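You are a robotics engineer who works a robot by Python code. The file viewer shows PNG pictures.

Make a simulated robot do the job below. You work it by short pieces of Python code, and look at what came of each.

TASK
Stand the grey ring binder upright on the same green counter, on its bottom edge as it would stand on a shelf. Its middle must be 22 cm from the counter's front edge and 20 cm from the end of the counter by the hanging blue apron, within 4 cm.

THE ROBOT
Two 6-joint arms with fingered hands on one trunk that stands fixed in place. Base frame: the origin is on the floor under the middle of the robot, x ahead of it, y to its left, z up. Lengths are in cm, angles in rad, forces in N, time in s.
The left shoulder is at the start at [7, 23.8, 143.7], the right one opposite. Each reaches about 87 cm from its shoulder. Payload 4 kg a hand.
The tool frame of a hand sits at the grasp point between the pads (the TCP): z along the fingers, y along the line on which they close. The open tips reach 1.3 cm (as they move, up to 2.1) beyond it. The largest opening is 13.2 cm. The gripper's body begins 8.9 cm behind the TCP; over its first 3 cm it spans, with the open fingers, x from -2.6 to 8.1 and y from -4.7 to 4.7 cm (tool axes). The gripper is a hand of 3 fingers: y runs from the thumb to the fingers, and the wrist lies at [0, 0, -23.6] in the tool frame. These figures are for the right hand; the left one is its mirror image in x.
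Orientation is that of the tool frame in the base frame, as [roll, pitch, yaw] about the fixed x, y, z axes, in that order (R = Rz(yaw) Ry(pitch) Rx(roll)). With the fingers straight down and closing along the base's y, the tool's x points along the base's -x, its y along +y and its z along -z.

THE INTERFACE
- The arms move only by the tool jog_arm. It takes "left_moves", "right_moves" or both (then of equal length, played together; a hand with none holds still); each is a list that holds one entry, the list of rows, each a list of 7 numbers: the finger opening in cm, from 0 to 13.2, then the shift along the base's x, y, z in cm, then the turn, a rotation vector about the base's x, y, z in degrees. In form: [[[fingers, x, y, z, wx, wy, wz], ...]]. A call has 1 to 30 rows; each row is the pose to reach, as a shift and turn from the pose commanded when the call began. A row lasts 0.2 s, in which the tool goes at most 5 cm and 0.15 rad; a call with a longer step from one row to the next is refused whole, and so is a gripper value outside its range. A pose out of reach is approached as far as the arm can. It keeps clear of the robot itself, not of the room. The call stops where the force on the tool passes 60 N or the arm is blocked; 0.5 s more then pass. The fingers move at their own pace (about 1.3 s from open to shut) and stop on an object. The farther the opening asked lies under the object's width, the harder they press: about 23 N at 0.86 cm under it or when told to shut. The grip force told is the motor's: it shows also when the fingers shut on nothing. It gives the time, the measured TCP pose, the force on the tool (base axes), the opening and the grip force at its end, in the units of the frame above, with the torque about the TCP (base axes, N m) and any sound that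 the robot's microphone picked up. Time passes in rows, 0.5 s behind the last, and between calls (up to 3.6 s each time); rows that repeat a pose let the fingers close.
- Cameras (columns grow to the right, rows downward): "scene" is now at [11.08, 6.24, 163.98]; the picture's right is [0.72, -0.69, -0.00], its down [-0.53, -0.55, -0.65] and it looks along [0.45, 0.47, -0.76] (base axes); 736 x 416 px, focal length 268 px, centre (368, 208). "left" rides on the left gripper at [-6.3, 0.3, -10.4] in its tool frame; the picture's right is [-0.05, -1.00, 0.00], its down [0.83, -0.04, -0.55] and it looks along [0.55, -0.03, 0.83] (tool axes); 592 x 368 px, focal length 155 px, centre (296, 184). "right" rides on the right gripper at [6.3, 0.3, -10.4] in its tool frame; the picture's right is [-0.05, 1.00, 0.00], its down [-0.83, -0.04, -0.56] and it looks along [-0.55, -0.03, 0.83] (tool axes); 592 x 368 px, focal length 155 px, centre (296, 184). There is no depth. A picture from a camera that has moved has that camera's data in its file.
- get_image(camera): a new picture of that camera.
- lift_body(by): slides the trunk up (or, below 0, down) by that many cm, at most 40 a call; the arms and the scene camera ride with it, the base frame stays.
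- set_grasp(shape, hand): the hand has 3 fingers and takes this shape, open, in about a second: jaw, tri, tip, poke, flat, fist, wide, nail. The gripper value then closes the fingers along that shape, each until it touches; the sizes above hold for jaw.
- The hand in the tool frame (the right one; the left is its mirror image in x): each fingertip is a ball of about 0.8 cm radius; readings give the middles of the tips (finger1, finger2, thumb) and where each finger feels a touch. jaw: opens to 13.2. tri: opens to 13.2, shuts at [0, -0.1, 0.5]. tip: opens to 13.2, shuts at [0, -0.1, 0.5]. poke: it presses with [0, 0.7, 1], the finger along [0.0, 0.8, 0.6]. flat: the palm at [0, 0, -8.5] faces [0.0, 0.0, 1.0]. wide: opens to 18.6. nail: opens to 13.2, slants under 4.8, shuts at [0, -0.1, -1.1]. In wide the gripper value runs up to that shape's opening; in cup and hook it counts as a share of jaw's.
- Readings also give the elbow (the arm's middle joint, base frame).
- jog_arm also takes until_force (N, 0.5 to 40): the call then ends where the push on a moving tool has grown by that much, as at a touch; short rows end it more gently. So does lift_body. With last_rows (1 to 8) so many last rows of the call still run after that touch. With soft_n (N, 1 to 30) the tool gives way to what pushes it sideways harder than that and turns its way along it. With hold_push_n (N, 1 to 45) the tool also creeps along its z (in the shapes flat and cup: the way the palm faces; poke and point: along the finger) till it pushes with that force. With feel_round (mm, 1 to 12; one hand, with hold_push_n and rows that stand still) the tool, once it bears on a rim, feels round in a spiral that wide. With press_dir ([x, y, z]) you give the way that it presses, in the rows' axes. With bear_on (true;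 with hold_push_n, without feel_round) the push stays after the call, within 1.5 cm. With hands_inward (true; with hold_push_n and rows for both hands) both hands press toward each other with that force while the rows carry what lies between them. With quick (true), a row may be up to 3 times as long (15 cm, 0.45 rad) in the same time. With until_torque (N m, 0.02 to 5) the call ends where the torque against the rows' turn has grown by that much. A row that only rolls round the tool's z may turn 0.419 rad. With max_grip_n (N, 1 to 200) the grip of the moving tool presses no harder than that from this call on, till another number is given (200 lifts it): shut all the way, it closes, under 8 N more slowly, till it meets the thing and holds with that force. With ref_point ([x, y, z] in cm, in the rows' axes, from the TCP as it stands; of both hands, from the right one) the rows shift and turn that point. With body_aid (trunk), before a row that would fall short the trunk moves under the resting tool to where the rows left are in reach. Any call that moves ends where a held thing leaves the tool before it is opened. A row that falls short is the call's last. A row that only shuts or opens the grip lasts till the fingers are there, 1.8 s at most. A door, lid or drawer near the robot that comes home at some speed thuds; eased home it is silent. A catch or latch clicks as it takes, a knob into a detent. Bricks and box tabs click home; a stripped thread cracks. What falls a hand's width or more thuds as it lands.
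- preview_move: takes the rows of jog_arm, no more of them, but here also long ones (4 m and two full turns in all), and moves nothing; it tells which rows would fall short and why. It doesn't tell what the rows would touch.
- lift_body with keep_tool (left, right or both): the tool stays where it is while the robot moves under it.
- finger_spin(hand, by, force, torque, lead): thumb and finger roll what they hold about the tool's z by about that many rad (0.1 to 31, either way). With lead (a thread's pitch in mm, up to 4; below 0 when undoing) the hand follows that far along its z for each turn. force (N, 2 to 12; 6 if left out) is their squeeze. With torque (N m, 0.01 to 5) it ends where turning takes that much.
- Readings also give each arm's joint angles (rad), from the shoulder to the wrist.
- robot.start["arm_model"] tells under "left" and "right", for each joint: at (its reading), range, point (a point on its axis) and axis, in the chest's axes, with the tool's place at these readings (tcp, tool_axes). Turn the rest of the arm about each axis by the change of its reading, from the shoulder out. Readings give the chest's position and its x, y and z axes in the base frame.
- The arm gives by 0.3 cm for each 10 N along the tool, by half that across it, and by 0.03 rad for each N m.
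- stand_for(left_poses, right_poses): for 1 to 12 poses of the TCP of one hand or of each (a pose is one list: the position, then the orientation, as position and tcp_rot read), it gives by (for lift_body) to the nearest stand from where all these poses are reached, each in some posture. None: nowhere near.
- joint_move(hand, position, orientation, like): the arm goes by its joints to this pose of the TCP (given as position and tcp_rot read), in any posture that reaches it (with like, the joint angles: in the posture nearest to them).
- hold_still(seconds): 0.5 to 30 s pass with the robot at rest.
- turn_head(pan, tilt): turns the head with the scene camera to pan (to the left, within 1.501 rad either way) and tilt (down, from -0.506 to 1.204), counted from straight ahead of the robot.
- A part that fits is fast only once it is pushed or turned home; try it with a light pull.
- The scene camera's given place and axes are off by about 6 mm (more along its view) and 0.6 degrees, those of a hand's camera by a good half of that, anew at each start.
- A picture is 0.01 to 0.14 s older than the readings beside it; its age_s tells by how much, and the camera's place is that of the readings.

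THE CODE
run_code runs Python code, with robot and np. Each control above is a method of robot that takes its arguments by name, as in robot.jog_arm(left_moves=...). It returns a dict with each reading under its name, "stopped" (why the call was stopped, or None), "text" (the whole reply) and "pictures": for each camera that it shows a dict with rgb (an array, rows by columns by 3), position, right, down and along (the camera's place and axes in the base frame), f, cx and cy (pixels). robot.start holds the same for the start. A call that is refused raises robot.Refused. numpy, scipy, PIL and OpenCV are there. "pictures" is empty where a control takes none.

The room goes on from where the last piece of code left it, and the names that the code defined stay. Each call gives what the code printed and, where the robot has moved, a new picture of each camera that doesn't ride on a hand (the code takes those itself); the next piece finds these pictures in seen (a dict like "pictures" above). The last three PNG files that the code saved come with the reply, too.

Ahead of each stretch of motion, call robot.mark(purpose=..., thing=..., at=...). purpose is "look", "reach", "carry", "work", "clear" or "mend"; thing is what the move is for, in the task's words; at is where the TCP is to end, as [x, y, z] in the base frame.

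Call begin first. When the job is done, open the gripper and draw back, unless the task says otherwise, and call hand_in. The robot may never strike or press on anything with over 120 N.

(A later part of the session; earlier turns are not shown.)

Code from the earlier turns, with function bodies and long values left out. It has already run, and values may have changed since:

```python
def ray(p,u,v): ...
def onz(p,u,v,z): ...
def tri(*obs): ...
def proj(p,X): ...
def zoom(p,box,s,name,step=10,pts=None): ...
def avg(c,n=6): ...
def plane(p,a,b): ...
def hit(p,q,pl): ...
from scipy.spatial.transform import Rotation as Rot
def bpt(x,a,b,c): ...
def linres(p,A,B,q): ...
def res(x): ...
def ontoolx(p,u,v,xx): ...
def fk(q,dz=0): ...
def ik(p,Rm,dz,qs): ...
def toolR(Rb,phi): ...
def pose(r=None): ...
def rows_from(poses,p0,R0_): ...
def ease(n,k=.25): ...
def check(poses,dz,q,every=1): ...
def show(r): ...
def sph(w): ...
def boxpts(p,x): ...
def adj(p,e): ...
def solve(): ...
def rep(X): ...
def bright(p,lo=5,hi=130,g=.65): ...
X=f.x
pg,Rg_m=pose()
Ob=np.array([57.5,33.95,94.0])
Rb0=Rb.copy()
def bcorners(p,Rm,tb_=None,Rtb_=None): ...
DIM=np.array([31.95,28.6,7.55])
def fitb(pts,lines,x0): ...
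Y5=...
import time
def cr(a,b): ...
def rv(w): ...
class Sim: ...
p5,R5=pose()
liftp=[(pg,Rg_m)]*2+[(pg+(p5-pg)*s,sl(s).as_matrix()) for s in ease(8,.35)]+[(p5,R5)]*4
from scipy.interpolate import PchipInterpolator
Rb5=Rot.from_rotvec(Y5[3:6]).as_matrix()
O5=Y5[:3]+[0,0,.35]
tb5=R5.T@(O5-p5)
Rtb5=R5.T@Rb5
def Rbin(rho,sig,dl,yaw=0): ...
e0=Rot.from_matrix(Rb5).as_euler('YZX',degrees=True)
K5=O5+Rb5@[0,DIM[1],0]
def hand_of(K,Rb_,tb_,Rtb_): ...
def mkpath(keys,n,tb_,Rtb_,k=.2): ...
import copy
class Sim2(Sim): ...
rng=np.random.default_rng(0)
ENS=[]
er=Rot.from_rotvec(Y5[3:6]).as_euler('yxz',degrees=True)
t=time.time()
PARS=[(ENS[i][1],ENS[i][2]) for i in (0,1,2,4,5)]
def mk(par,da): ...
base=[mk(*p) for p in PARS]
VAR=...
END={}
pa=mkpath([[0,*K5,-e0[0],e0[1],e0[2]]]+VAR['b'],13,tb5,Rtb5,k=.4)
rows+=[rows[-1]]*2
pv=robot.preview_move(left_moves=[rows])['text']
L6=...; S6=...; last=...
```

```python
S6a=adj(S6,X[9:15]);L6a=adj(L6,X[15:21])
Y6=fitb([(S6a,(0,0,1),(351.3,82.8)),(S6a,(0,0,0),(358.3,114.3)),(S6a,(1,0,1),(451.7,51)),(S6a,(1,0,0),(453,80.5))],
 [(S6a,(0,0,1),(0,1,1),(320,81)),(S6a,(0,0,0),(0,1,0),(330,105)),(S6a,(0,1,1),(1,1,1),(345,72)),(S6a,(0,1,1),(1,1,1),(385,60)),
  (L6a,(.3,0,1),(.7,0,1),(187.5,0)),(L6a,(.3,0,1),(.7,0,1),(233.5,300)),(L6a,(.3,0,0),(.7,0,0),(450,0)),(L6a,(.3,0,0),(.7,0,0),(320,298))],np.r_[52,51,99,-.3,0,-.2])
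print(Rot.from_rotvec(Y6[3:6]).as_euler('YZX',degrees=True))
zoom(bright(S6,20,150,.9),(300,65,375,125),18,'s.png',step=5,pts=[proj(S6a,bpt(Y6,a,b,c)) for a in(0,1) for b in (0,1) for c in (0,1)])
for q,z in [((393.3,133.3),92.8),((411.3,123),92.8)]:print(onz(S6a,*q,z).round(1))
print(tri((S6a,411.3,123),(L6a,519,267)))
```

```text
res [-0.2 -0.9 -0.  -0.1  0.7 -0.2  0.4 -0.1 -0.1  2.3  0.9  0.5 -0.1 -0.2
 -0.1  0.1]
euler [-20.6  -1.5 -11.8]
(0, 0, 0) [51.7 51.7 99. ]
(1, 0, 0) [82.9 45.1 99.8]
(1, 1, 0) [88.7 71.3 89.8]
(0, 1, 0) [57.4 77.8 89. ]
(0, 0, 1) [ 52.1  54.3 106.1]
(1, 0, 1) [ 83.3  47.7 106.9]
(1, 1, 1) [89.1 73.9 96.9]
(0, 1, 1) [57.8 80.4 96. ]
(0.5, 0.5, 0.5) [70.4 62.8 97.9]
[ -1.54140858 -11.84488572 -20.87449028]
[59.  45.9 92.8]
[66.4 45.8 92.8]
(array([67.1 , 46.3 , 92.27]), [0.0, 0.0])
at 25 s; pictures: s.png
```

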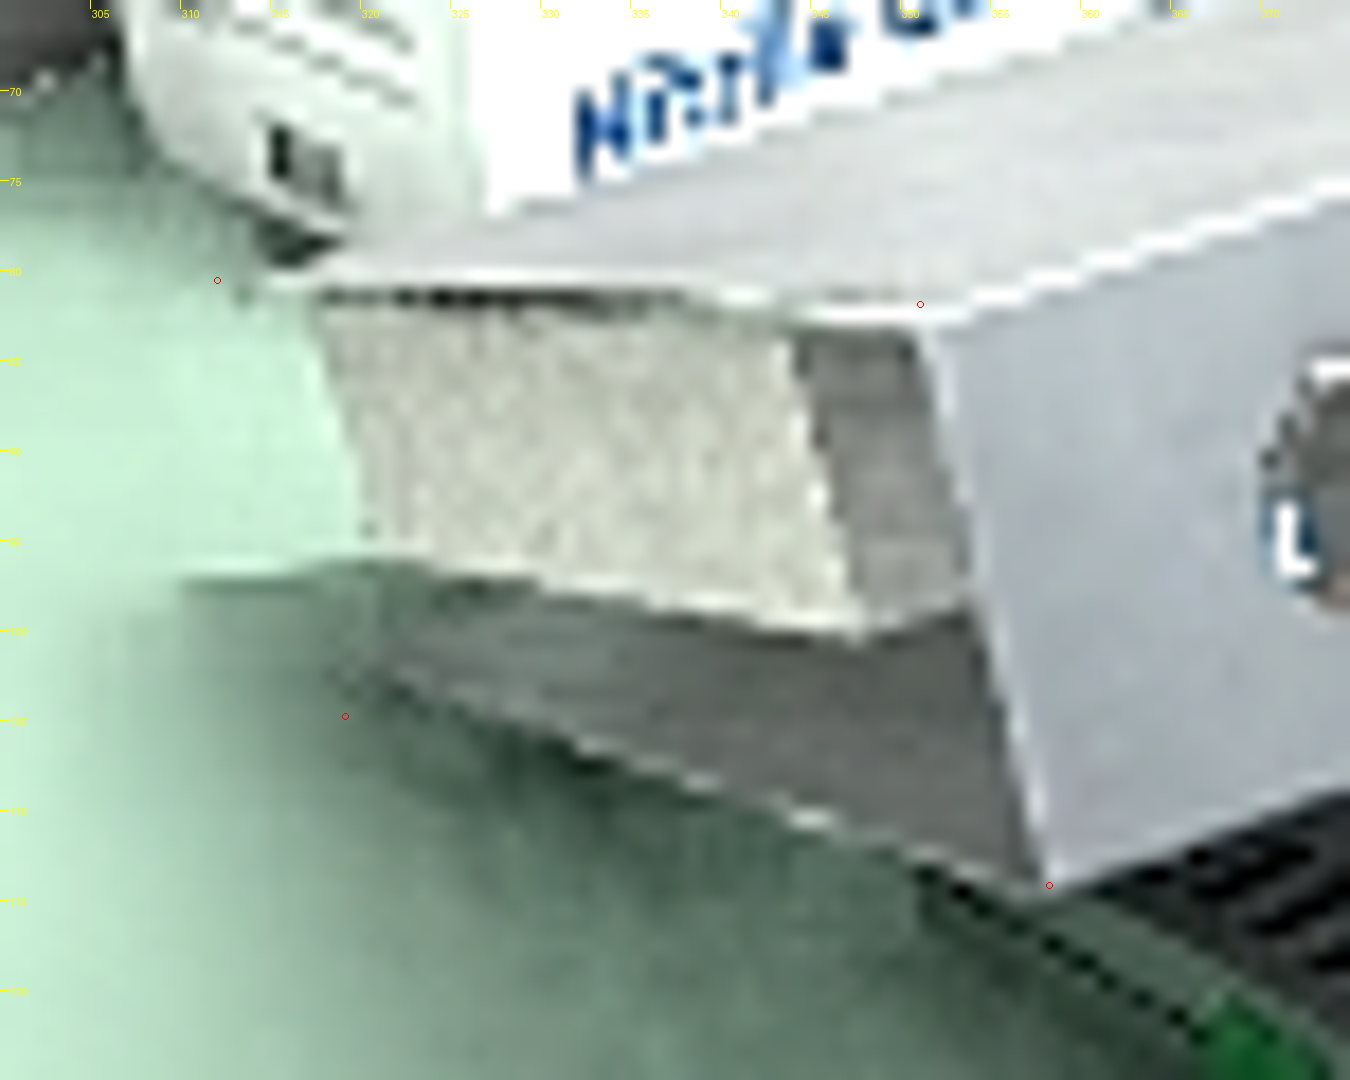

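```python
p6,R6=pose();Rb6=Rot.from_rotvec(Y6[3:6]).as_matrix()
Rb6=Rb6@Rot.from_euler('x',0.9,degrees=True).as_matrix()   # lower cover's plane (covers taper a little)
O6=Y6[:3]+[0,0,.2];K6=O6+Rb6@[0,DIM[1],0];e6=Rot.from_matrix(Rb6).as_euler('YZX',degrees=True);print(K6,e6)
tb6=R6.T@(O6-p6);Rtb6=R6.T@Rb6
def rel(p,Rh,O,Rb_):
    return (Rb_.T@(p-O)).round(2),Rot.from_matrix(Rb_.T@Rh@np.array([[-1,0,0],[0,0,1],[0,1,0.]]).T).as_euler('ZXY',degrees=True).round(1)
print('hand in binder frame',rel(p6,R6,O6,Rb6),'at grasp',rel(pg,Rg_m,Ob,Rb0))
CAS=np.array([[59.2,46.1,89.67],[67.1,64.0,92.7]])/100
base=[]
for par,da in PARS:
    s=Sim2(O6+Rb6[:,0]*0.2,Rb6,**par);s.ty=np.array([.0405,.044,-.0515]);s.run([(p6,R6)]*3);base.append(s);print(s.line())
def mkB(keys,n,k=.2):
    # keys: s, Kx,Ky,Kz, rho,sig,delta, hand-in-binder a,b,c, ZXY
    keys=np.array(keys,float);I=PchipInterpolator(keys[:,0],keys[:,1:]);out=[];A=np.array([[-1,0,0],[0,0,1],[0,1,0.]])
    for s in ease(n,k):
        v=I(s);Rb_=Rbin(*v[3:6]);O=v[:3]-Rb_@[0,DIM[1],0]
        out.append((O+Rb_@v[6:9],Rb_@Rot.from_euler('ZXY',v[9:12],degrees=True).as_matrix()@A))
    return out
h0,r0=rel(p6,R6,O6,Rb6)
def kk(s,K,ang,dh,dr):return [s,*K,*ang,*(h0+dh),*(r0+dr)]
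kB=[kk(0,K6,[-e6[0],e6[1],e6[2]],[0,0,0],[0,0,0]),
    kk(.3,K6,[25,-6.5,-17],[0,0,0],[0,0,0]),
    kk(.65,K6,[56,-1,-10],[0,0,0],[0,0,0]),
    kk(1,K6,[86,2.5,-4],[0,0,0],[0,0,0])]
pB=mkB(kB,24);print(pB[0][0],p6)
for s in base[:4]:
    s=copy.deepcopy(s);s.run([(p6,R6)]+pB+[pB[-1]]*4,every=4);print('   rel',rel(*pB[-1],s.pt(0,0,0),s.R))
```

```text
[57.46805927 77.96193771 89.57583533] [ -1.54140858 -11.84488572 -19.97449028]
hand in binder frame (array([15.82,  4.57,  3.95]), array([-3.4, 14.7, -3.8])) at grasp (array([15.65,  5.3 ,  4.06]), array([-19.9,   0.1,  -0. ]))
eul[ -1. -20. -12.] O[51.9 51.5 99.3] K[57.5 77.8 89.7] Fh[ -0.    0.1 -10.6] Th[-0.67  0.54 -0.1 ] cas[-0. -0. -0.] tab[-0.1 -0.3 -2.3] tips b[4.  4.2 6.2] a16.1
eul[ -1. -19. -12.] O[51.9 51.4 99.2] K[57.4 77.8 89.7] Fh[  0.3   0.  -10.1] Th[-0.61  0.4  -0.07] cas[-0. -0. -0.] tab[-0.2 -0.3 -1.5] tips b[4.  4.2 6.2] a16.1
eul[ -1. -20. -12.] O[51.9 51.5 99.2] K[57.5 77.9 89.7] Fh[  0.    0.1 -10.8] Th[-0.62  0.5  -0.09] cas[-0. -0. -0.] tab[-0.2 -0.4 -2.1] tips b[4.  4.2 6.2] a16.1
eul[ -1. -19. -12.] O[51.9 51.4 99.2] K[57.5 77.8 89.7] Fh[-0.  -0.1 -9.6] Th[-0.59  0.26 -0.06] cas[-0. -0. -0.] tab[-0.2 -0.3 -0.8] tips b[4.1 4.2 6.2] a16.1
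eul[ -1. -19. -12.] O[51.9 51.5 99.2] K[57.5 77.9 89.7] Fh[ 0.1  0.3 -9.9] Th[-0.58  0.3  -0.07] cas[-0. -0. -0.] tab[-0.4 -0.3 -1.2] tips b[4.1 4.2 6.2] a16.1
[ 68.22426942  53.94557095 101.8572795 ] [ 68.27  53.93 101.79]
   3 eul[ -8. -18. -13.] O[51.6 51.3 98.4] K[57.5 77.9 89.7] Fh[  0.7   0.5 -10.5] Th[-0.68  0.44 -0.17] cas[-0. -0. -0.] tab[-0.5 -0.1 -2.1] tips b[4.  4.2 6.2] a16.1
   7 eul[-24. -13. -12.] O[51.3 50.6 96.1] K[57.3 77.8 89.7] Fh[  1.2   0.3 -10.1] Th[-0.58  0.4  -0.28] cas[-0. -0. -0.] tab[-0.9 -0.4 -2.6] tips b[4.  4.2 6.2] a16.1
   11 eul[-42.  -8. -11.] O[52.  49.9 93.6] K[57.2 77.8 89.6] Fh[ 1.6  0.3 -9.1] Th[-0.42  0.25 -0.36] cas[-0. -0. -0.] tab[-1.3 -0.3 -3.5] tips b[4.  4.2 6.2] a16.1
   15 eul[-61.  -4.  -8.] O[53.4 49.5 91.9] K[57.2 77.8 89.6] Fh[ 1.9 -0.  -8. ] Th[-0.24 -0.   -0.41] cas[-0. -0. -0.] tab[-1.6  0.1 -4.6] tips b[4.  4.2 6.2] a16.1
   19 eul[-79.  -3.  -4.] O[54.9 49.3 91.2] K[57.1 77.8 89.6] Fh[ 1.5 -1.4 -6. ] Th[-0.03 -0.22 -0.34] cas[-0. -0. -0.] tab[-1.1  1.2 -6.4] tips b[4.1 4.2 6.2] a16.1
   23 eul[-89.  -3.  -2.] O[56.4 49.2 91.1] K[57.1 77.8 89.6] Fh[ 0.1 -2.2 -5.1] Th[ 0.03 -0.29 -0.11] cas[-0. -0. -0.] tab[-0.1  2.2 -7.3] tips b[4.3 4.5 6.2] a16.0
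   27 eul[-89.  -3.  -1.] O[56.4 49.2 91.1] K[57.1 77.8 89.6] Fh[ 0.1 -2.1 -5.1] Th[ 0.03 -0.29 -0.11] cas[-0. -0. -0.] tab[-0.1  2.1 -7.3] tips b[4.3 4.5 6.2] a16.0
   rel (array([15.89,  4.83,  3.7 ]), array([-4.4, 12.1, -0.6]))
   3 eul[ -8. -18. -12.] O[51.6 51.2 98.3] K[57.4 77.8 89.7] Fh[  0.6   0.3 -10.2] Th[-0.63  0.34 -0.14] cas[-0. -0. -0.] tab[-0.5 -0.2 -1.5] tips b[4.  4.2 6.2] a16.1
   7 eul[-24. -13. -12.] O[51.3 50.5 96.1] K[57.2 77.8 89.7] Fh[ 1.   0.3 -9.8] Th[-0.53  0.35 -0.24] cas[-0. -0. -0.] tab[-0.8 -0.3 -2.1] tips b[4.  4.2 6.2] a16.1
   11 eul[-43.  -8. -10.] O[52.  49.9 93.6] K[57.2 77.7 89.6] Fh[ 1.4 -0.  -8.8] Th[-0.38  0.21 -0.31] cas[-0. -0. -0.] tab[-1.2  0.  -3.1] tips b[4.  4.2 6.2] a16.1
   15 eul[-61.  -4.  -7.] O[53.4 49.5 91.9] K[57.1 77.8 89.6] Fh[ 1.7 -0.7 -7.5] Th[-0.23 -0.   -0.36] cas[-0. -0. -0.] tab[-1.4  0.7 -4.3] tips b[4.1 4.2 6.2] a16.1
   19 eul[-79.  -3.  -5.] O[54.8 49.3 91.2] K[57.1 77.8 89.6] Fh[ 1.7 -1.7 -5.9] Th[-0.05 -0.25 -0.38] cas[-0. -0. -0.] tab[-1.3  1.7 -5.9] tips b[4.1 4.2 6.2] a16.1
   23 eul[-86.  -3.  -3.] O[55.4 49.3 91.2] K[57.1 77.8 89.6] Fh[ 1.2 -2.3 -5.3] Th[ 0.05 -0.38 -0.34] cas[-0. -0. -0.] tab[-1.   2.1 -6.7] tips b[4.1 4.2 6.2] a16.1
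   27 eul[-86.  -3.  -3.] O[55.4 49.3 91.2] K[57.1 77.8 89.6] Fh[ 1.1 -2.1 -5. ] Th[ 0.05 -0.4  -0.33] cas[-0. -0. -0.] tab[-1.1  2.1 -6.7] tips b[4.1 4.2 6.2] a16.1
   rel (array([15.65,  4.7 ,  3.72]), array([-3.8, 14.3, -3.8]))
   3 eul[ -8. -18. -13.] O[51.6 51.2 98.3] K[57.5 77.9 89.7] Fh[  0.9   0.5 -10.7] Th[-0.63  0.41 -0.15] cas[-0. -0. -0.] tab[-0.4 -0.3 -1.8] tips b[4.  4.2 6.2] a16.1
   7 eul[-24. -13. -13.] O[51.3 50.6 96.1] K[57.3 77.8 89.7] Fh[  1.4   0.3 -10.4] Th[-0.56  0.36 -0.28] cas[-0. -0. -0.] tab[-0.9 -0.4 -2.2] tips b[4.  4.2 6.2] a16.1
   11 eul[-43.  -8. -11.] O[52.  49.9 93.6] K[57.2 77.8 89.6] Fh[ 1.7  0.4 -9.6] Th[-0.41  0.21 -0.36] cas[-0. -0. -0.] tab[-1.3 -0.4 -3. ] tips b[4.  4.2 6.2] a16.1
   15 eul[-61.  -4.  -7.] O[53.5 49.5 91.8] K[57.2 77.8 89.6] Fh[ 2.   0.3 -8.6] Th[-0.24 -0.03 -0.42] cas[-0. -0. -0.] tab[-1.6 -0.2 -3.9] tips b[4.  4.2 6.2] a16.1
   19 eul[-79.  -3.  -5.] O[54.9 49.3 91.2] K[57.2 77.8 89.6] Fh[ 2.1 -0.2 -7.4] Th[-0.05 -0.3  -0.45] cas[-0. -0. -0.] tab[-1.7  0.2 -5.1] tips b[4.1 4.2 6.2] a16.1
   23 eul[-87.  -3.  -3.] O[55.5 49.3 91.2] K[57.2 77.8 89.6] Fh[ 1.2 -1.  -6.4] Th[ 0.05 -0.39 -0.3 ] cas[-0. -0. -0.] tab[-1.2  0.9 -6.1] tips b[4.1 4.2 6.2] a16.1
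   27 eul[-87.  -3.  -3.] O[55.5 49.3 91.2] K[57.2 77.8 89.6] Fh[ 1.2 -0.9 -6.4] Th[ 0.05 -0.39 -0.3 ] cas[-0. -0. -0.] tab[-1.2  0.9 -6.1] tips b[4.1 4.2 6.2] a16.1
   rel (array([15.68,  4.7 ,  3.73]), array([-3.8, 14.2, -3.4]))
   3 eul[ -8. -18. -12.] O[51.6 51.2 98.3] K[57.4 77.8 89.7] Fh[ 0.3  0.2 -9.9] Th[-0.63  0.25 -0.13] cas[-0. -0. -0.] tab[-0.4 -0.2 -0.8] tips b[4.1 4.2 6.2] a16.1
   7 eul[-24. -13. -12.] O[51.3 50.5 96.1] K[57.2 77.8 89.7] Fh[ 0.9  0.2 -9.5] Th[-0.53  0.23 -0.24] cas[-0. -0. -0.] tab[-0.8 -0.3 -1.3] tips b[4.  4.2 6.2] a16.1
   11 eul[-43.  -8. -11.] O[52.  49.9 93.6] K[57.2 77.8 89.7] Fh[ 1.5 -0.  -8.5] Th[-0.39  0.11 -0.33] cas[-0. -0. -0.] tab[-1.3 -0.  -2.2] tips b[4.1 4.2 6.2] a16.1
   15 eul[-61.  -4.  -7.] O[53.5 49.5 91.9] K[57.2 77.8 89.6] Fh[ 2.  -0.6 -7.2] Th[-0.22 -0.08 -0.4 ] cas[-0. -0. -0.] tab[-1.7  0.4 -3.4] tips b[4.1 4.2 6.2] a16.1
   19 eul[-79.  -3.  -5.] O[54.8 49.3 91.2] K[57.1 77.8 89.6] Fh[ 1.9 -1.5 -5.6] Th[-0.04 -0.3  -0.43] cas[-0. -0. -0.] tab[-1.6  1.3 -4.9] tips b[4.1 4.2 6.2] a16.1
   23 eul[-86.  -3.  -4.] O[55.3 49.3 91.2] K[57.1 77.8 89.6] Fh[ 1.8 -1.6 -4.9] Th[ 0.06 -0.41 -0.44] cas[-0. -0. -0.] tab[-1.5  1.7 -5.4] tips b[4.1 4.2 6.2] a16.1
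   27 eul[-86.  -3.  -4.] O[55.3 49.3 91.2] K[57.1 77.8 89.6] Fh[ 1.6 -1.6 -5.1] Th[ 0.06 -0.44 -0.43] cas[-0. -0. -0.] tab[-1.6  1.6 -5.5] tips b[4.1 4.2 6.2] a16.1
   rel (array([15.64,  4.7 ,  3.74]), array([-3.7, 14.5, -3.9]))
at 25 s; pictures: none, as the robot has not moved
```

```python
kB=[kk(0,K6,[-e6[0],e6[1],e6[2]],[0,0,0],[0,0,0]),
    kk(.3,K6,[26,-6.3,-16.5],[0,0,0],[0,0,0]),
    kk(.65,K6,[57,-1,-9.3],[0,0,0],[0,0,0]),
    kk(1,K6,[88,1.8,-3],[0,0,0],[0,0,0])]
pB=mkB(kB,24)
check([(0,p,Rm) for p,Rm in pB],-30.1,np.array(last['left_joint angles']),every=4)
rows=rows_from([(0,p,Rm) for p,Rm in pB],p6,R6);rows+=[rows[-1]]*2
pv=robot.preview_move(left_moves=[rows])['text'];print(pv)
if 'every row' in pv:
    robot.mark(purpose="carry",thing="grey ring binder",at=pB[-1][0].round(1).tolist())
    last=robot.jog_arm(left_moves=[rows]);show(last);print([l for l in last['text'].split('\n') if 'sound' in l or 'heard' in l])
    L7=avg('left',3);S7=avg('scene',6)
    zoom(L7,(0,0,592,368),2,'l.png',step=50)
    zoom(bright(S7,5,190,.85),(260,0,460,170),7,'s.png',pts=[proj(adj(S7,X[9:15]),v) for v in bcorners(*pose(),tb6,Rtb6).values()])
```

```text
0 [ 68.2  53.9 101.9] e=0.00 [ 0.81  0.16  1.16 -1.24 -1.3   1.24] dq 0.05 el [32. 29. 94.] wr [ 62.  31. 104.]
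4 [ 66.9  54.2 103.4] e=0.00 [ 0.8   0.16  1.19 -1.31 -1.31  1.43] dq 0.07 el [32. 29. 94.] wr [ 62.  31. 104.]
8 [ 64.2  54.5 105.3] e=0.00 [ 0.77  0.16  1.24 -1.41 -1.36  1.73] dq 0.08 el [31. 29. 93.] wr [ 61.  31. 104.]
12 [ 61.   54.6 106.4] e=0.00 [ 0.76  0.16  1.25 -1.51 -1.45  2.05] dq 0.08 el [31. 29. 93.] wr [ 61.  31. 104.]
16 [ 57.3  54.6 106.9] e=0.00 [ 0.74  0.17  1.31 -1.54 -1.57  2.33] dq 0.07 el [30. 29. 92.] wr [ 60.  31. 104.]
20 [ 53.8  54.7 106.5] e=0.00 [ 0.71  0.19  1.4  -1.52 -1.67  2.56] dq 0.04 el [30. 30. 92.] wr [ 58.  31. 105.]
23 [ 52.8  54.7 106.3] e=0.00 [ 0.69  0.2   1.43 -1.51 -1.7   2.62] dq 0.01 el [29. 30. 91.] wr [ 58.  32. 106.]
every row is in reach
left fingertips at the last pose, as now bent (base frame): [[48.9, 54.5, 107.4], [48.7, 54.5, 105.0], [57.7, 55.9, 106.7]]
stopped None
t 29.9
left_position [52.78, 54.62, 106.55]
left_tcp_rot [-1.038, 1.508, 0.729]
left_force [0.4, -1.0, -5.1]
left_mean force [0.38, -1.75, -5.88]
left_wrist_torque [0.03, -0.28, -0.17]
left_finger_gap 7.28
left_finger_force 22.8
left_shape jaw
left_fingertips [[-1.22, 4.19, 0.5], [1.25, 4.41, 0.57], [0.07, -4.56, 0.45]]
left_touch [[-1.2, 3.71, 0.44], [1.27, 3.82, 0.5], [-0.03, -4.02, 0.56]]
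left_joint angles [0.681, 0.202, 0.0, 1.473, -1.504, -1.696, 2.604]
left_elbow [29.0, 30.08, 90.85]
left joints allow a turn about the tool's z of [5.585, -0.349]
chest position [0.46, 0.08, 113.57]
[]
at 30 s; pictures: scene, l.png, s.png
```

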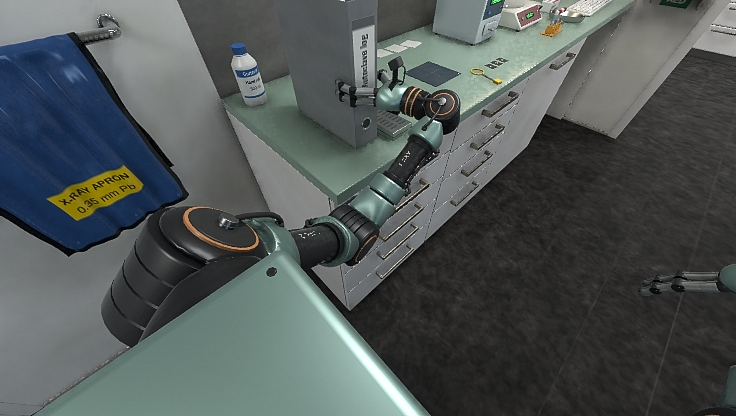

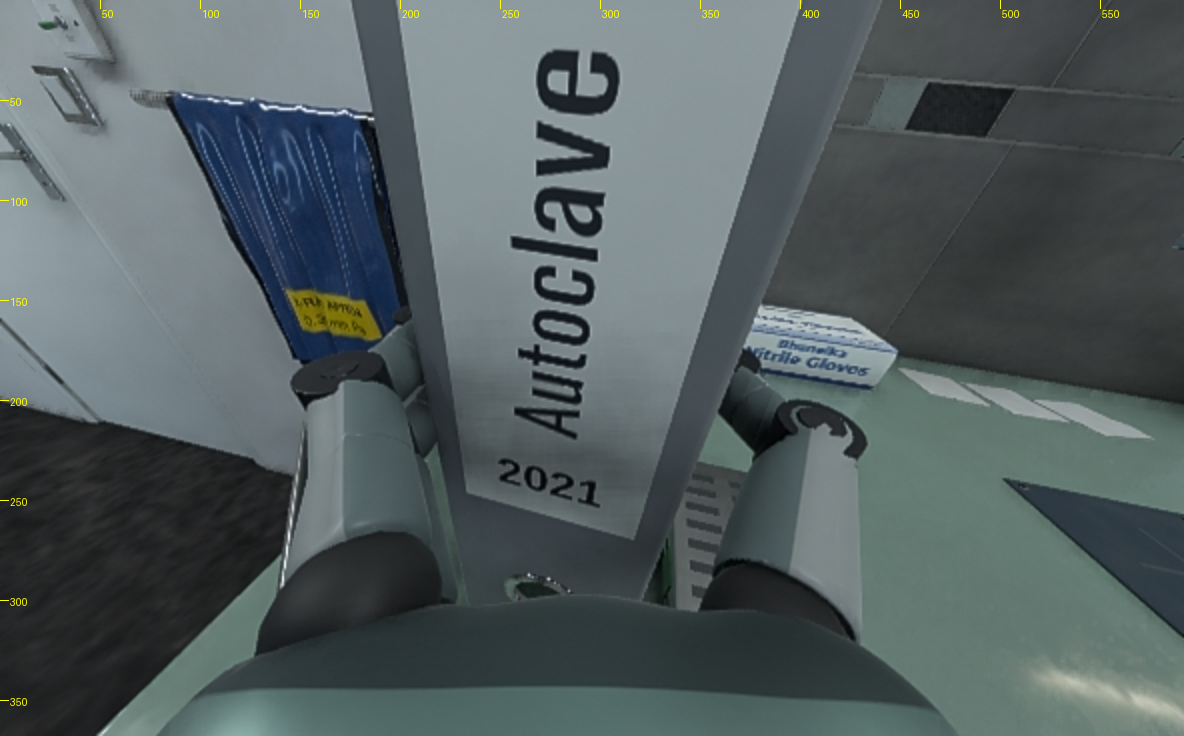

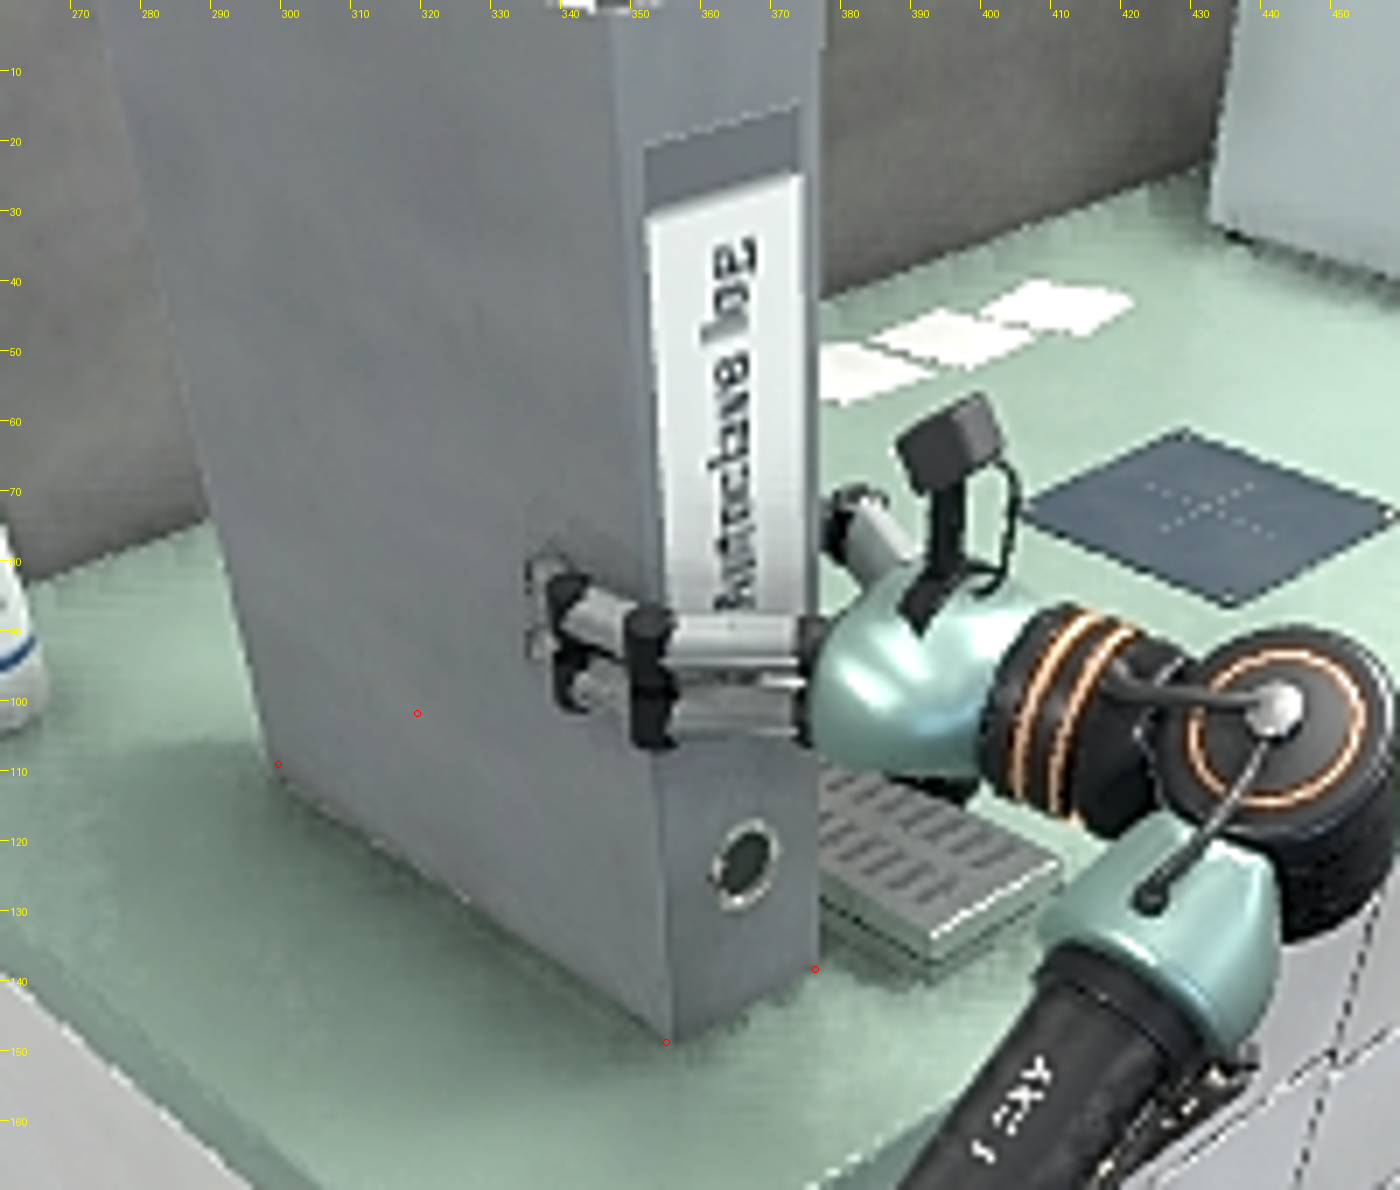

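```python
S7a=adj(S7,X[9:15]);L7a=adj(L7,X[15:21])
Y7=fitb([(S7a,(0,0,1),(356,149)),(S7a,(0,0,0),(377,138.3)),(S7a,(0,1,.94),(299.3,111))],
 [(S7a,(0,0,1),(1,0,1),(347.5,5)),(S7a,(0,0,0),(1,0,0),(377.7,5)),(S7a,(0,1,.94),(1,1,.94),(275,5)),(S7a,(0,1,.94),(1,1,.94),(290.7,74)),
  (L7a,(.3,0,1),(.7,0,1),(175.5,0)),(L7a,(.3,0,1),(.7,0,1),(233.5,300)),(L7a,(.3,0,0),(.7,0,0),(440.5,0)),(L7a,(.3,0,0),(.7,0,0),(321,298))],np.r_[56,49,91,0,-1.55,0])
Rb7=Rot.from_rotvec(Y7[3:6]).as_matrix();print('axes a,b,c',Rb7.T.round(3))
print('target',X[27]+20,X[28]+22)
```

```text
res [ 1.2  0.4  0.3 -0.2 -0.3 -0.2 -1.3 -0.8 -0.3 -0.1 -0.2  0.   0.4  0.1]
euler [-84.6 -88.2  84.2]
(0, 0, 0) [56.7 49.6 90.6]
(1, 0, 0) [ 56.8  50.6 122.5]
(1, 1, 0) [ 57.   79.2 121.6]
(0, 1, 0) [56.9 78.2 89.7]
(0, 0, 1) [49.1 49.6 90.6]
(1, 0, 1) [ 49.2  50.6 122.5]
(1, 1, 1) [ 49.4  79.2 121.6]
(0, 1, 1) [49.3 78.2 89.7]
(0.5, 0.5, 0.5) [ 53.1  64.4 106.1]
axes a,b,c [[ 0.003  0.031  1.   ]
 [ 0.007  0.999 -0.031]
 [-1.     0.007  0.003]]
target 55.19915823248014 63.182303378551296
at 30 s; pictures: none, as the robot has not moved
```

```python
rows=[[0,0.9*s,-1.1*s,-0.55*s,1.5*s,0,0.8*s] for s in ease(5,.4)]
rows+=[[0,0.9,-1.15,-0.55-0.2*i,1.8,0,0.8] for i in range(1,5)]
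p7,R7=pose()
robot.mark(purpose="carry",thing="grey ring binder",at=(p7+[0.9,-1.15,-0.9]).round(1).tolist())
last=robot.jog_arm(left_moves=[rows],until_force=7);show(last)
L8=avg('left',3);S8=avg('scene',6)
zoom(bright(S8,5,190,.85),(260,0,460,170),7,'s.png')
```

```text
stopped stopped in row 9 (left hand): the force on the tool changed by as much as was asked; the commanded pose now lies on the row's line, as far along as the tool got
t 32.4
left_position [53.6, 53.58, 105.71]
left_tcp_rot [-0.782, 1.488, 0.997]
left_force [-1.3, 0.0, -1.9]
left_wrist_torque [0.03, -0.16, 0.03]
left_finger_gap 7.24
left_finger_force 23.0
left_shape jaw
left_fingertips [[-1.22, 4.19, 0.5], [1.25, 4.41, 0.57], [0.07, -4.56, 0.45]]
left_touch [[-1.11, 3.7, 0.41], [1.31, 3.81, 0.44], [0.0, -3.95, 0.54]]
left_joint angles [0.693, 0.166, 0.0, 1.407, -1.566, -1.695, 2.66]
left_elbow [29.33, 28.88, 91.14]
left joints allow a turn about the tool's z of [5.585, -0.349]
chest position [0.35, 0.11, 113.65]
at 32 s; pictures: scene, s.png
```

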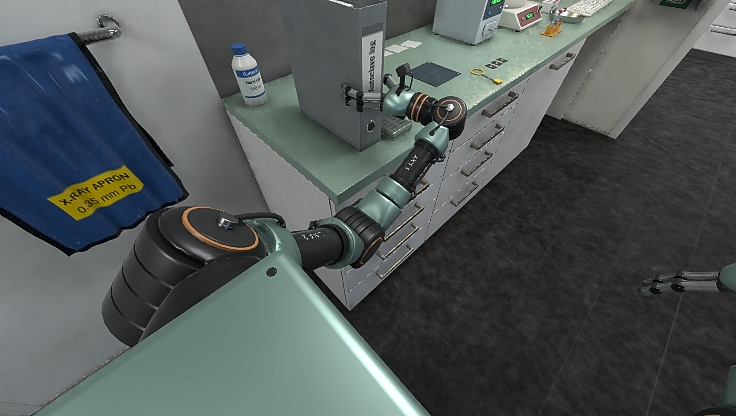

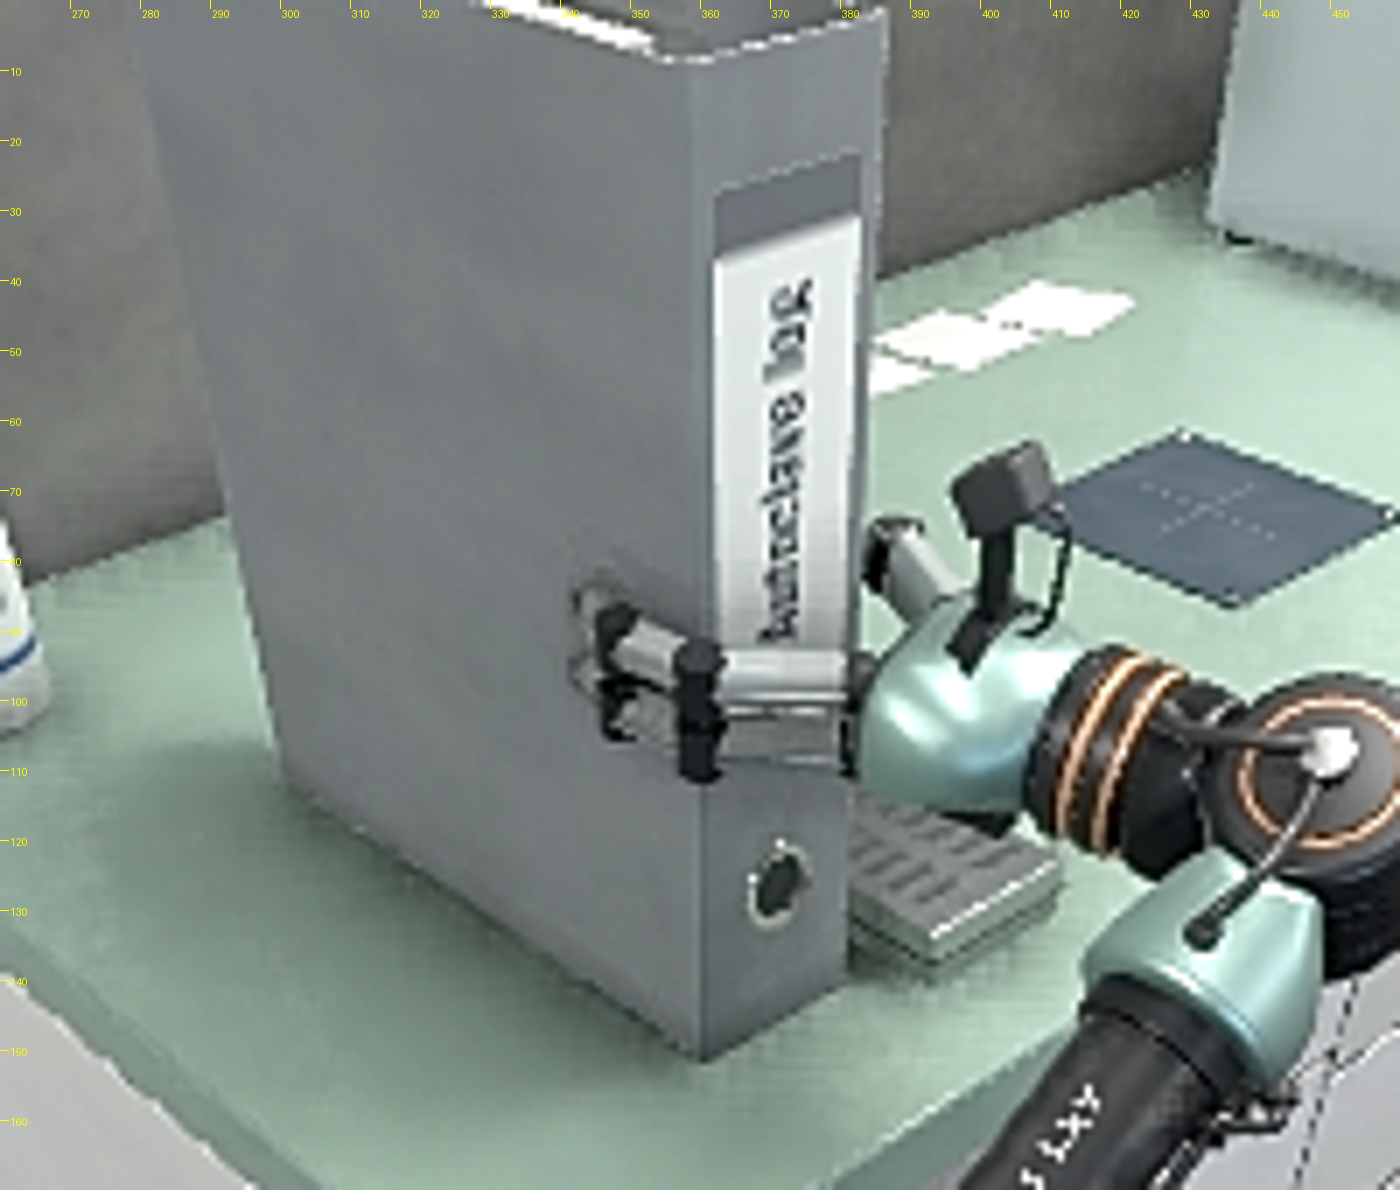

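```python
S8a=adj(S8,X[9:15]);L8a=adj(L8,X[15:21])
Y8=fitb([(S8a,(0,0,1),(360.3,152)),(S8a,(0,0,0),(381,141)),(S8a,(0,1,.94),(300.3,111.7)),(S8a,(1,0,1),(358.7,9.3)),(S8a,(1,0,0),(387,1.7))],
 [(S8a,(0,1,.94),(1,1,.94),(279.3,5)),(S8a,(0,1,.94),(1,1,.94),(292.3,74))],Y7[:6])
Rb8=Rot.from_rotvec(Y8[3:6]).as_matrix();print('axes a,b,c',Rb8.T.round(3))
for q in [(360.3,152),(381,141),(300.3,111.7),(393,141.5),(337.3,194.5)]:print(onz(S8a,*q,X[29]).round(1))
p8,R8=pose();print(R8.T.round(3))
print([(Rb8.T@(p8+R8@np.array(t)-Y8[:3])).round(1) for t in last['left_fingertips']])
zoom(L8,(0,0,592,368),2,'l.png',step=50,pts=[proj(L8a,bpt(Y8,a,0,c)) for a in (.1,.3,.5,.7) for c in (0,1)])
```

```text
res [ 0.6  0.4 -0.9 -0.2  0.  -0.  -0.  -0.2  0.1  0.1  0.3 -0.5]
euler [ 16.5 -89.6 -15.5]
(0, 0, 0) [57.4 49.2 89.5]
(1, 0, 0) [ 57.6  49.1 121.5]
(1, 1, 0) [ 57.1  77.7 121.5]
(0, 1, 0) [56.9 77.8 89.6]
(0, 0, 1) [49.8 49.  89.6]
(1, 0, 1) [ 50.   49.  121.5]
(1, 1, 1) [ 49.5  77.6 121.6]
(0, 1, 1) [49.3 77.6 89.6]
(0.5, 0.5, 0.5) [ 53.5  63.4 105.6]
axes a,b,c [[ 0.006 -0.002  1.   ]
 [-0.017  1.     0.002]
 [-1.    -0.017  0.006]]
[49.7 49.2 89.7]
[57.3 48.8 89.7]
[49.7 77.6 89.7]
[59.6 46.3 89.7]
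[35.2 41.3 89.7]
[[ 0.045  0.069 -0.997]
 [-0.977 -0.205 -0.058]
 [-0.208  0.976  0.059]]
[array([17.1,  4.1,  8.1]), array([14.7,  4.3,  8.2]), array([16.4,  5.8, -0.6])]
at 32 s; pictures: l.png
```

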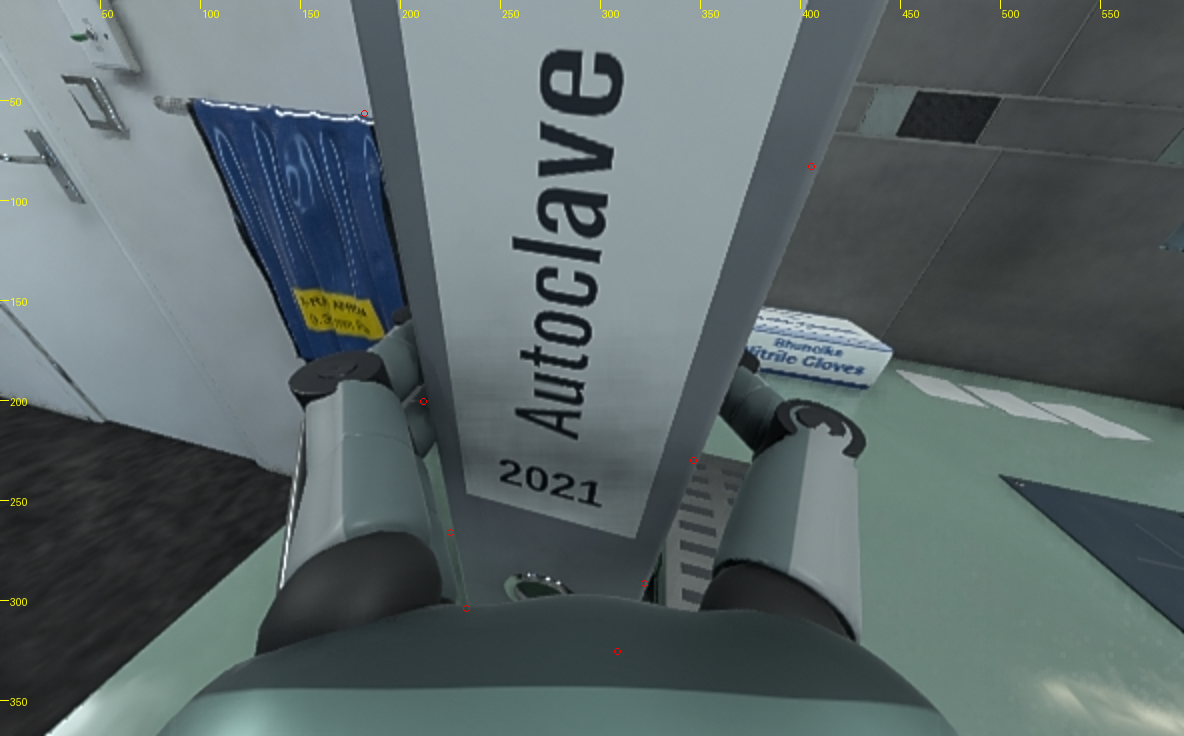

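```python
rows=[[11.5,0,0,0,0,0,0]]+[[min(13.2,11.5+3*s),0.4*s+1.0*s*s,-17*s,2.5*s*s,0,0,0] for s in ease(10,.35)]
pv=robot.preview_move(left_moves=[rows])['text'];print(pv)
if 'every row' in pv:
    robot.mark(purpose="clear",thing="grey ring binder",at=(p8+[1.4,-17,2.5]).round(1).tolist())
    last=robot.jog_arm(left_moves=[rows]);show(last);print([l for l in last['text'].split('\n') if 'sound' in l or 'heard' in l])
    L9=avg('left',3);S9=avg('scene',6);S9a=adj(S9,X[9:15]);L9a=adj(L9,X[15:21])
    zoom(bright(S9,5,190,.85),(220,0,520,210),5,'s.png',pts=boxpts(S9a,Y8))
    zoom(L9,(0,0,592,368),2,'l.png',step=50,pts=boxpts(L9a,Y8))
```

```text
every row is in reach
left fingertips at the last pose, as now bent (base frame): [[51.0, 36.1, 109.0], [50.9, 36.3, 106.6], [59.6, 38.0, 108.3]]
stopped None
t 37.3
left_position [55.33, 36.49, 108.0]
left_tcp_rot [-0.766, 1.487, 1.013]
left_force [-0.5, 1.2, 0.9]
left_wrist_torque [-0.02, 0.01, 0.03]
left_finger_gap 13.12
left_finger_force 0.2
left_shape jaw
left_fingertips [[-1.18, 7.34, 0.52], [1.22, 7.36, 0.54], [-0.01, -7.54, 0.39]]
left_joint angles [0.785, -0.239, 0.0, 1.299, -1.962, -1.787, 2.653]
left_elbow [31.13, 15.97, 93.89]
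left joints allow a turn about the tool's z of [5.585, -0.349]
chest position [0.44, -0.01, 113.53]
[]
at 37 s; pictures: scene, s.png, l.png
```

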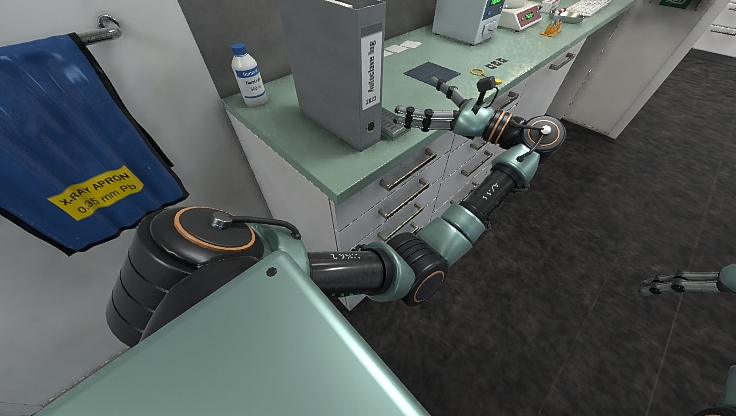

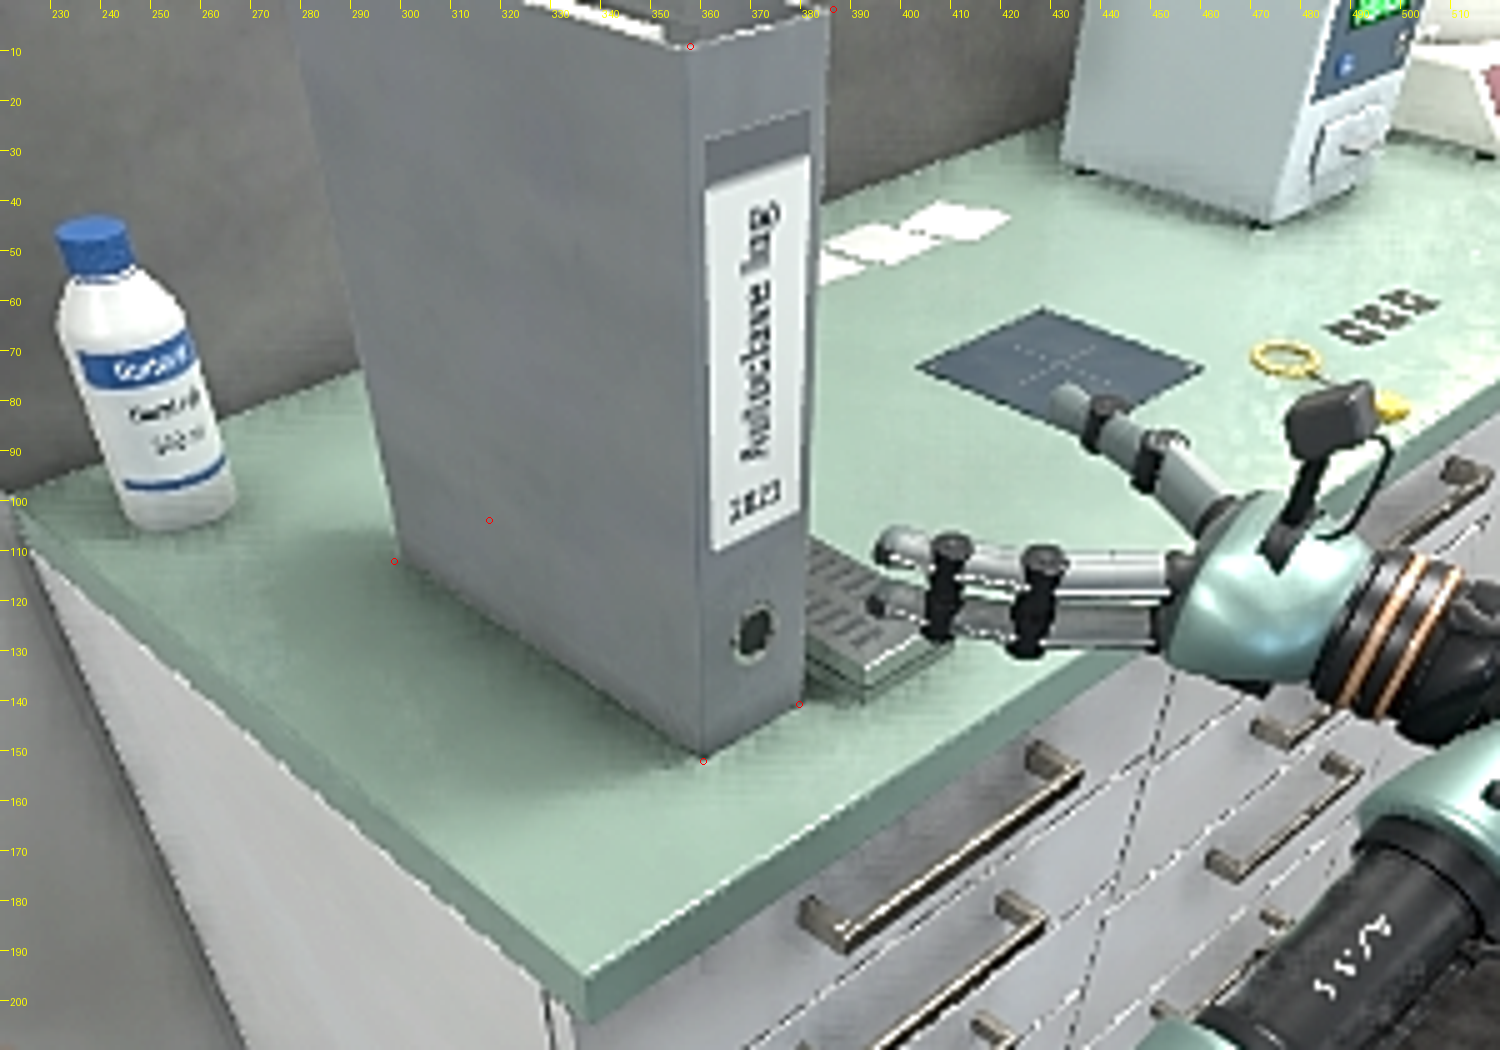

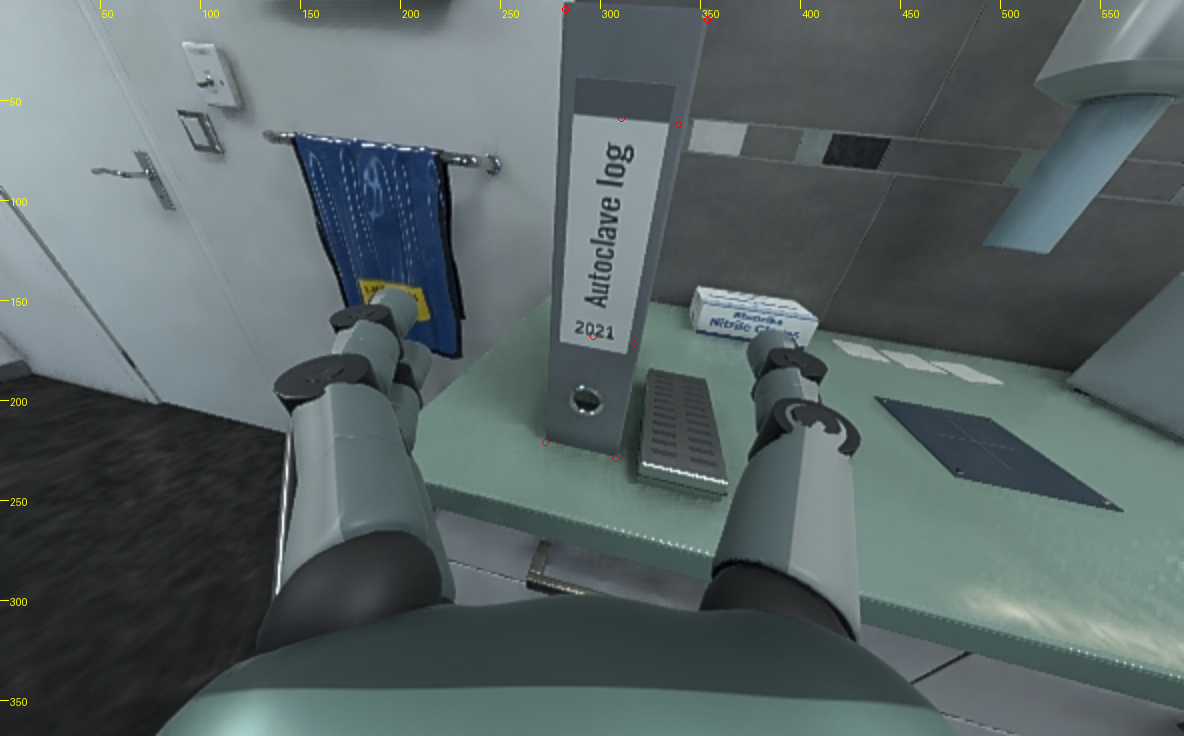

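Request:
hand_in()

```text
Handed in.
```

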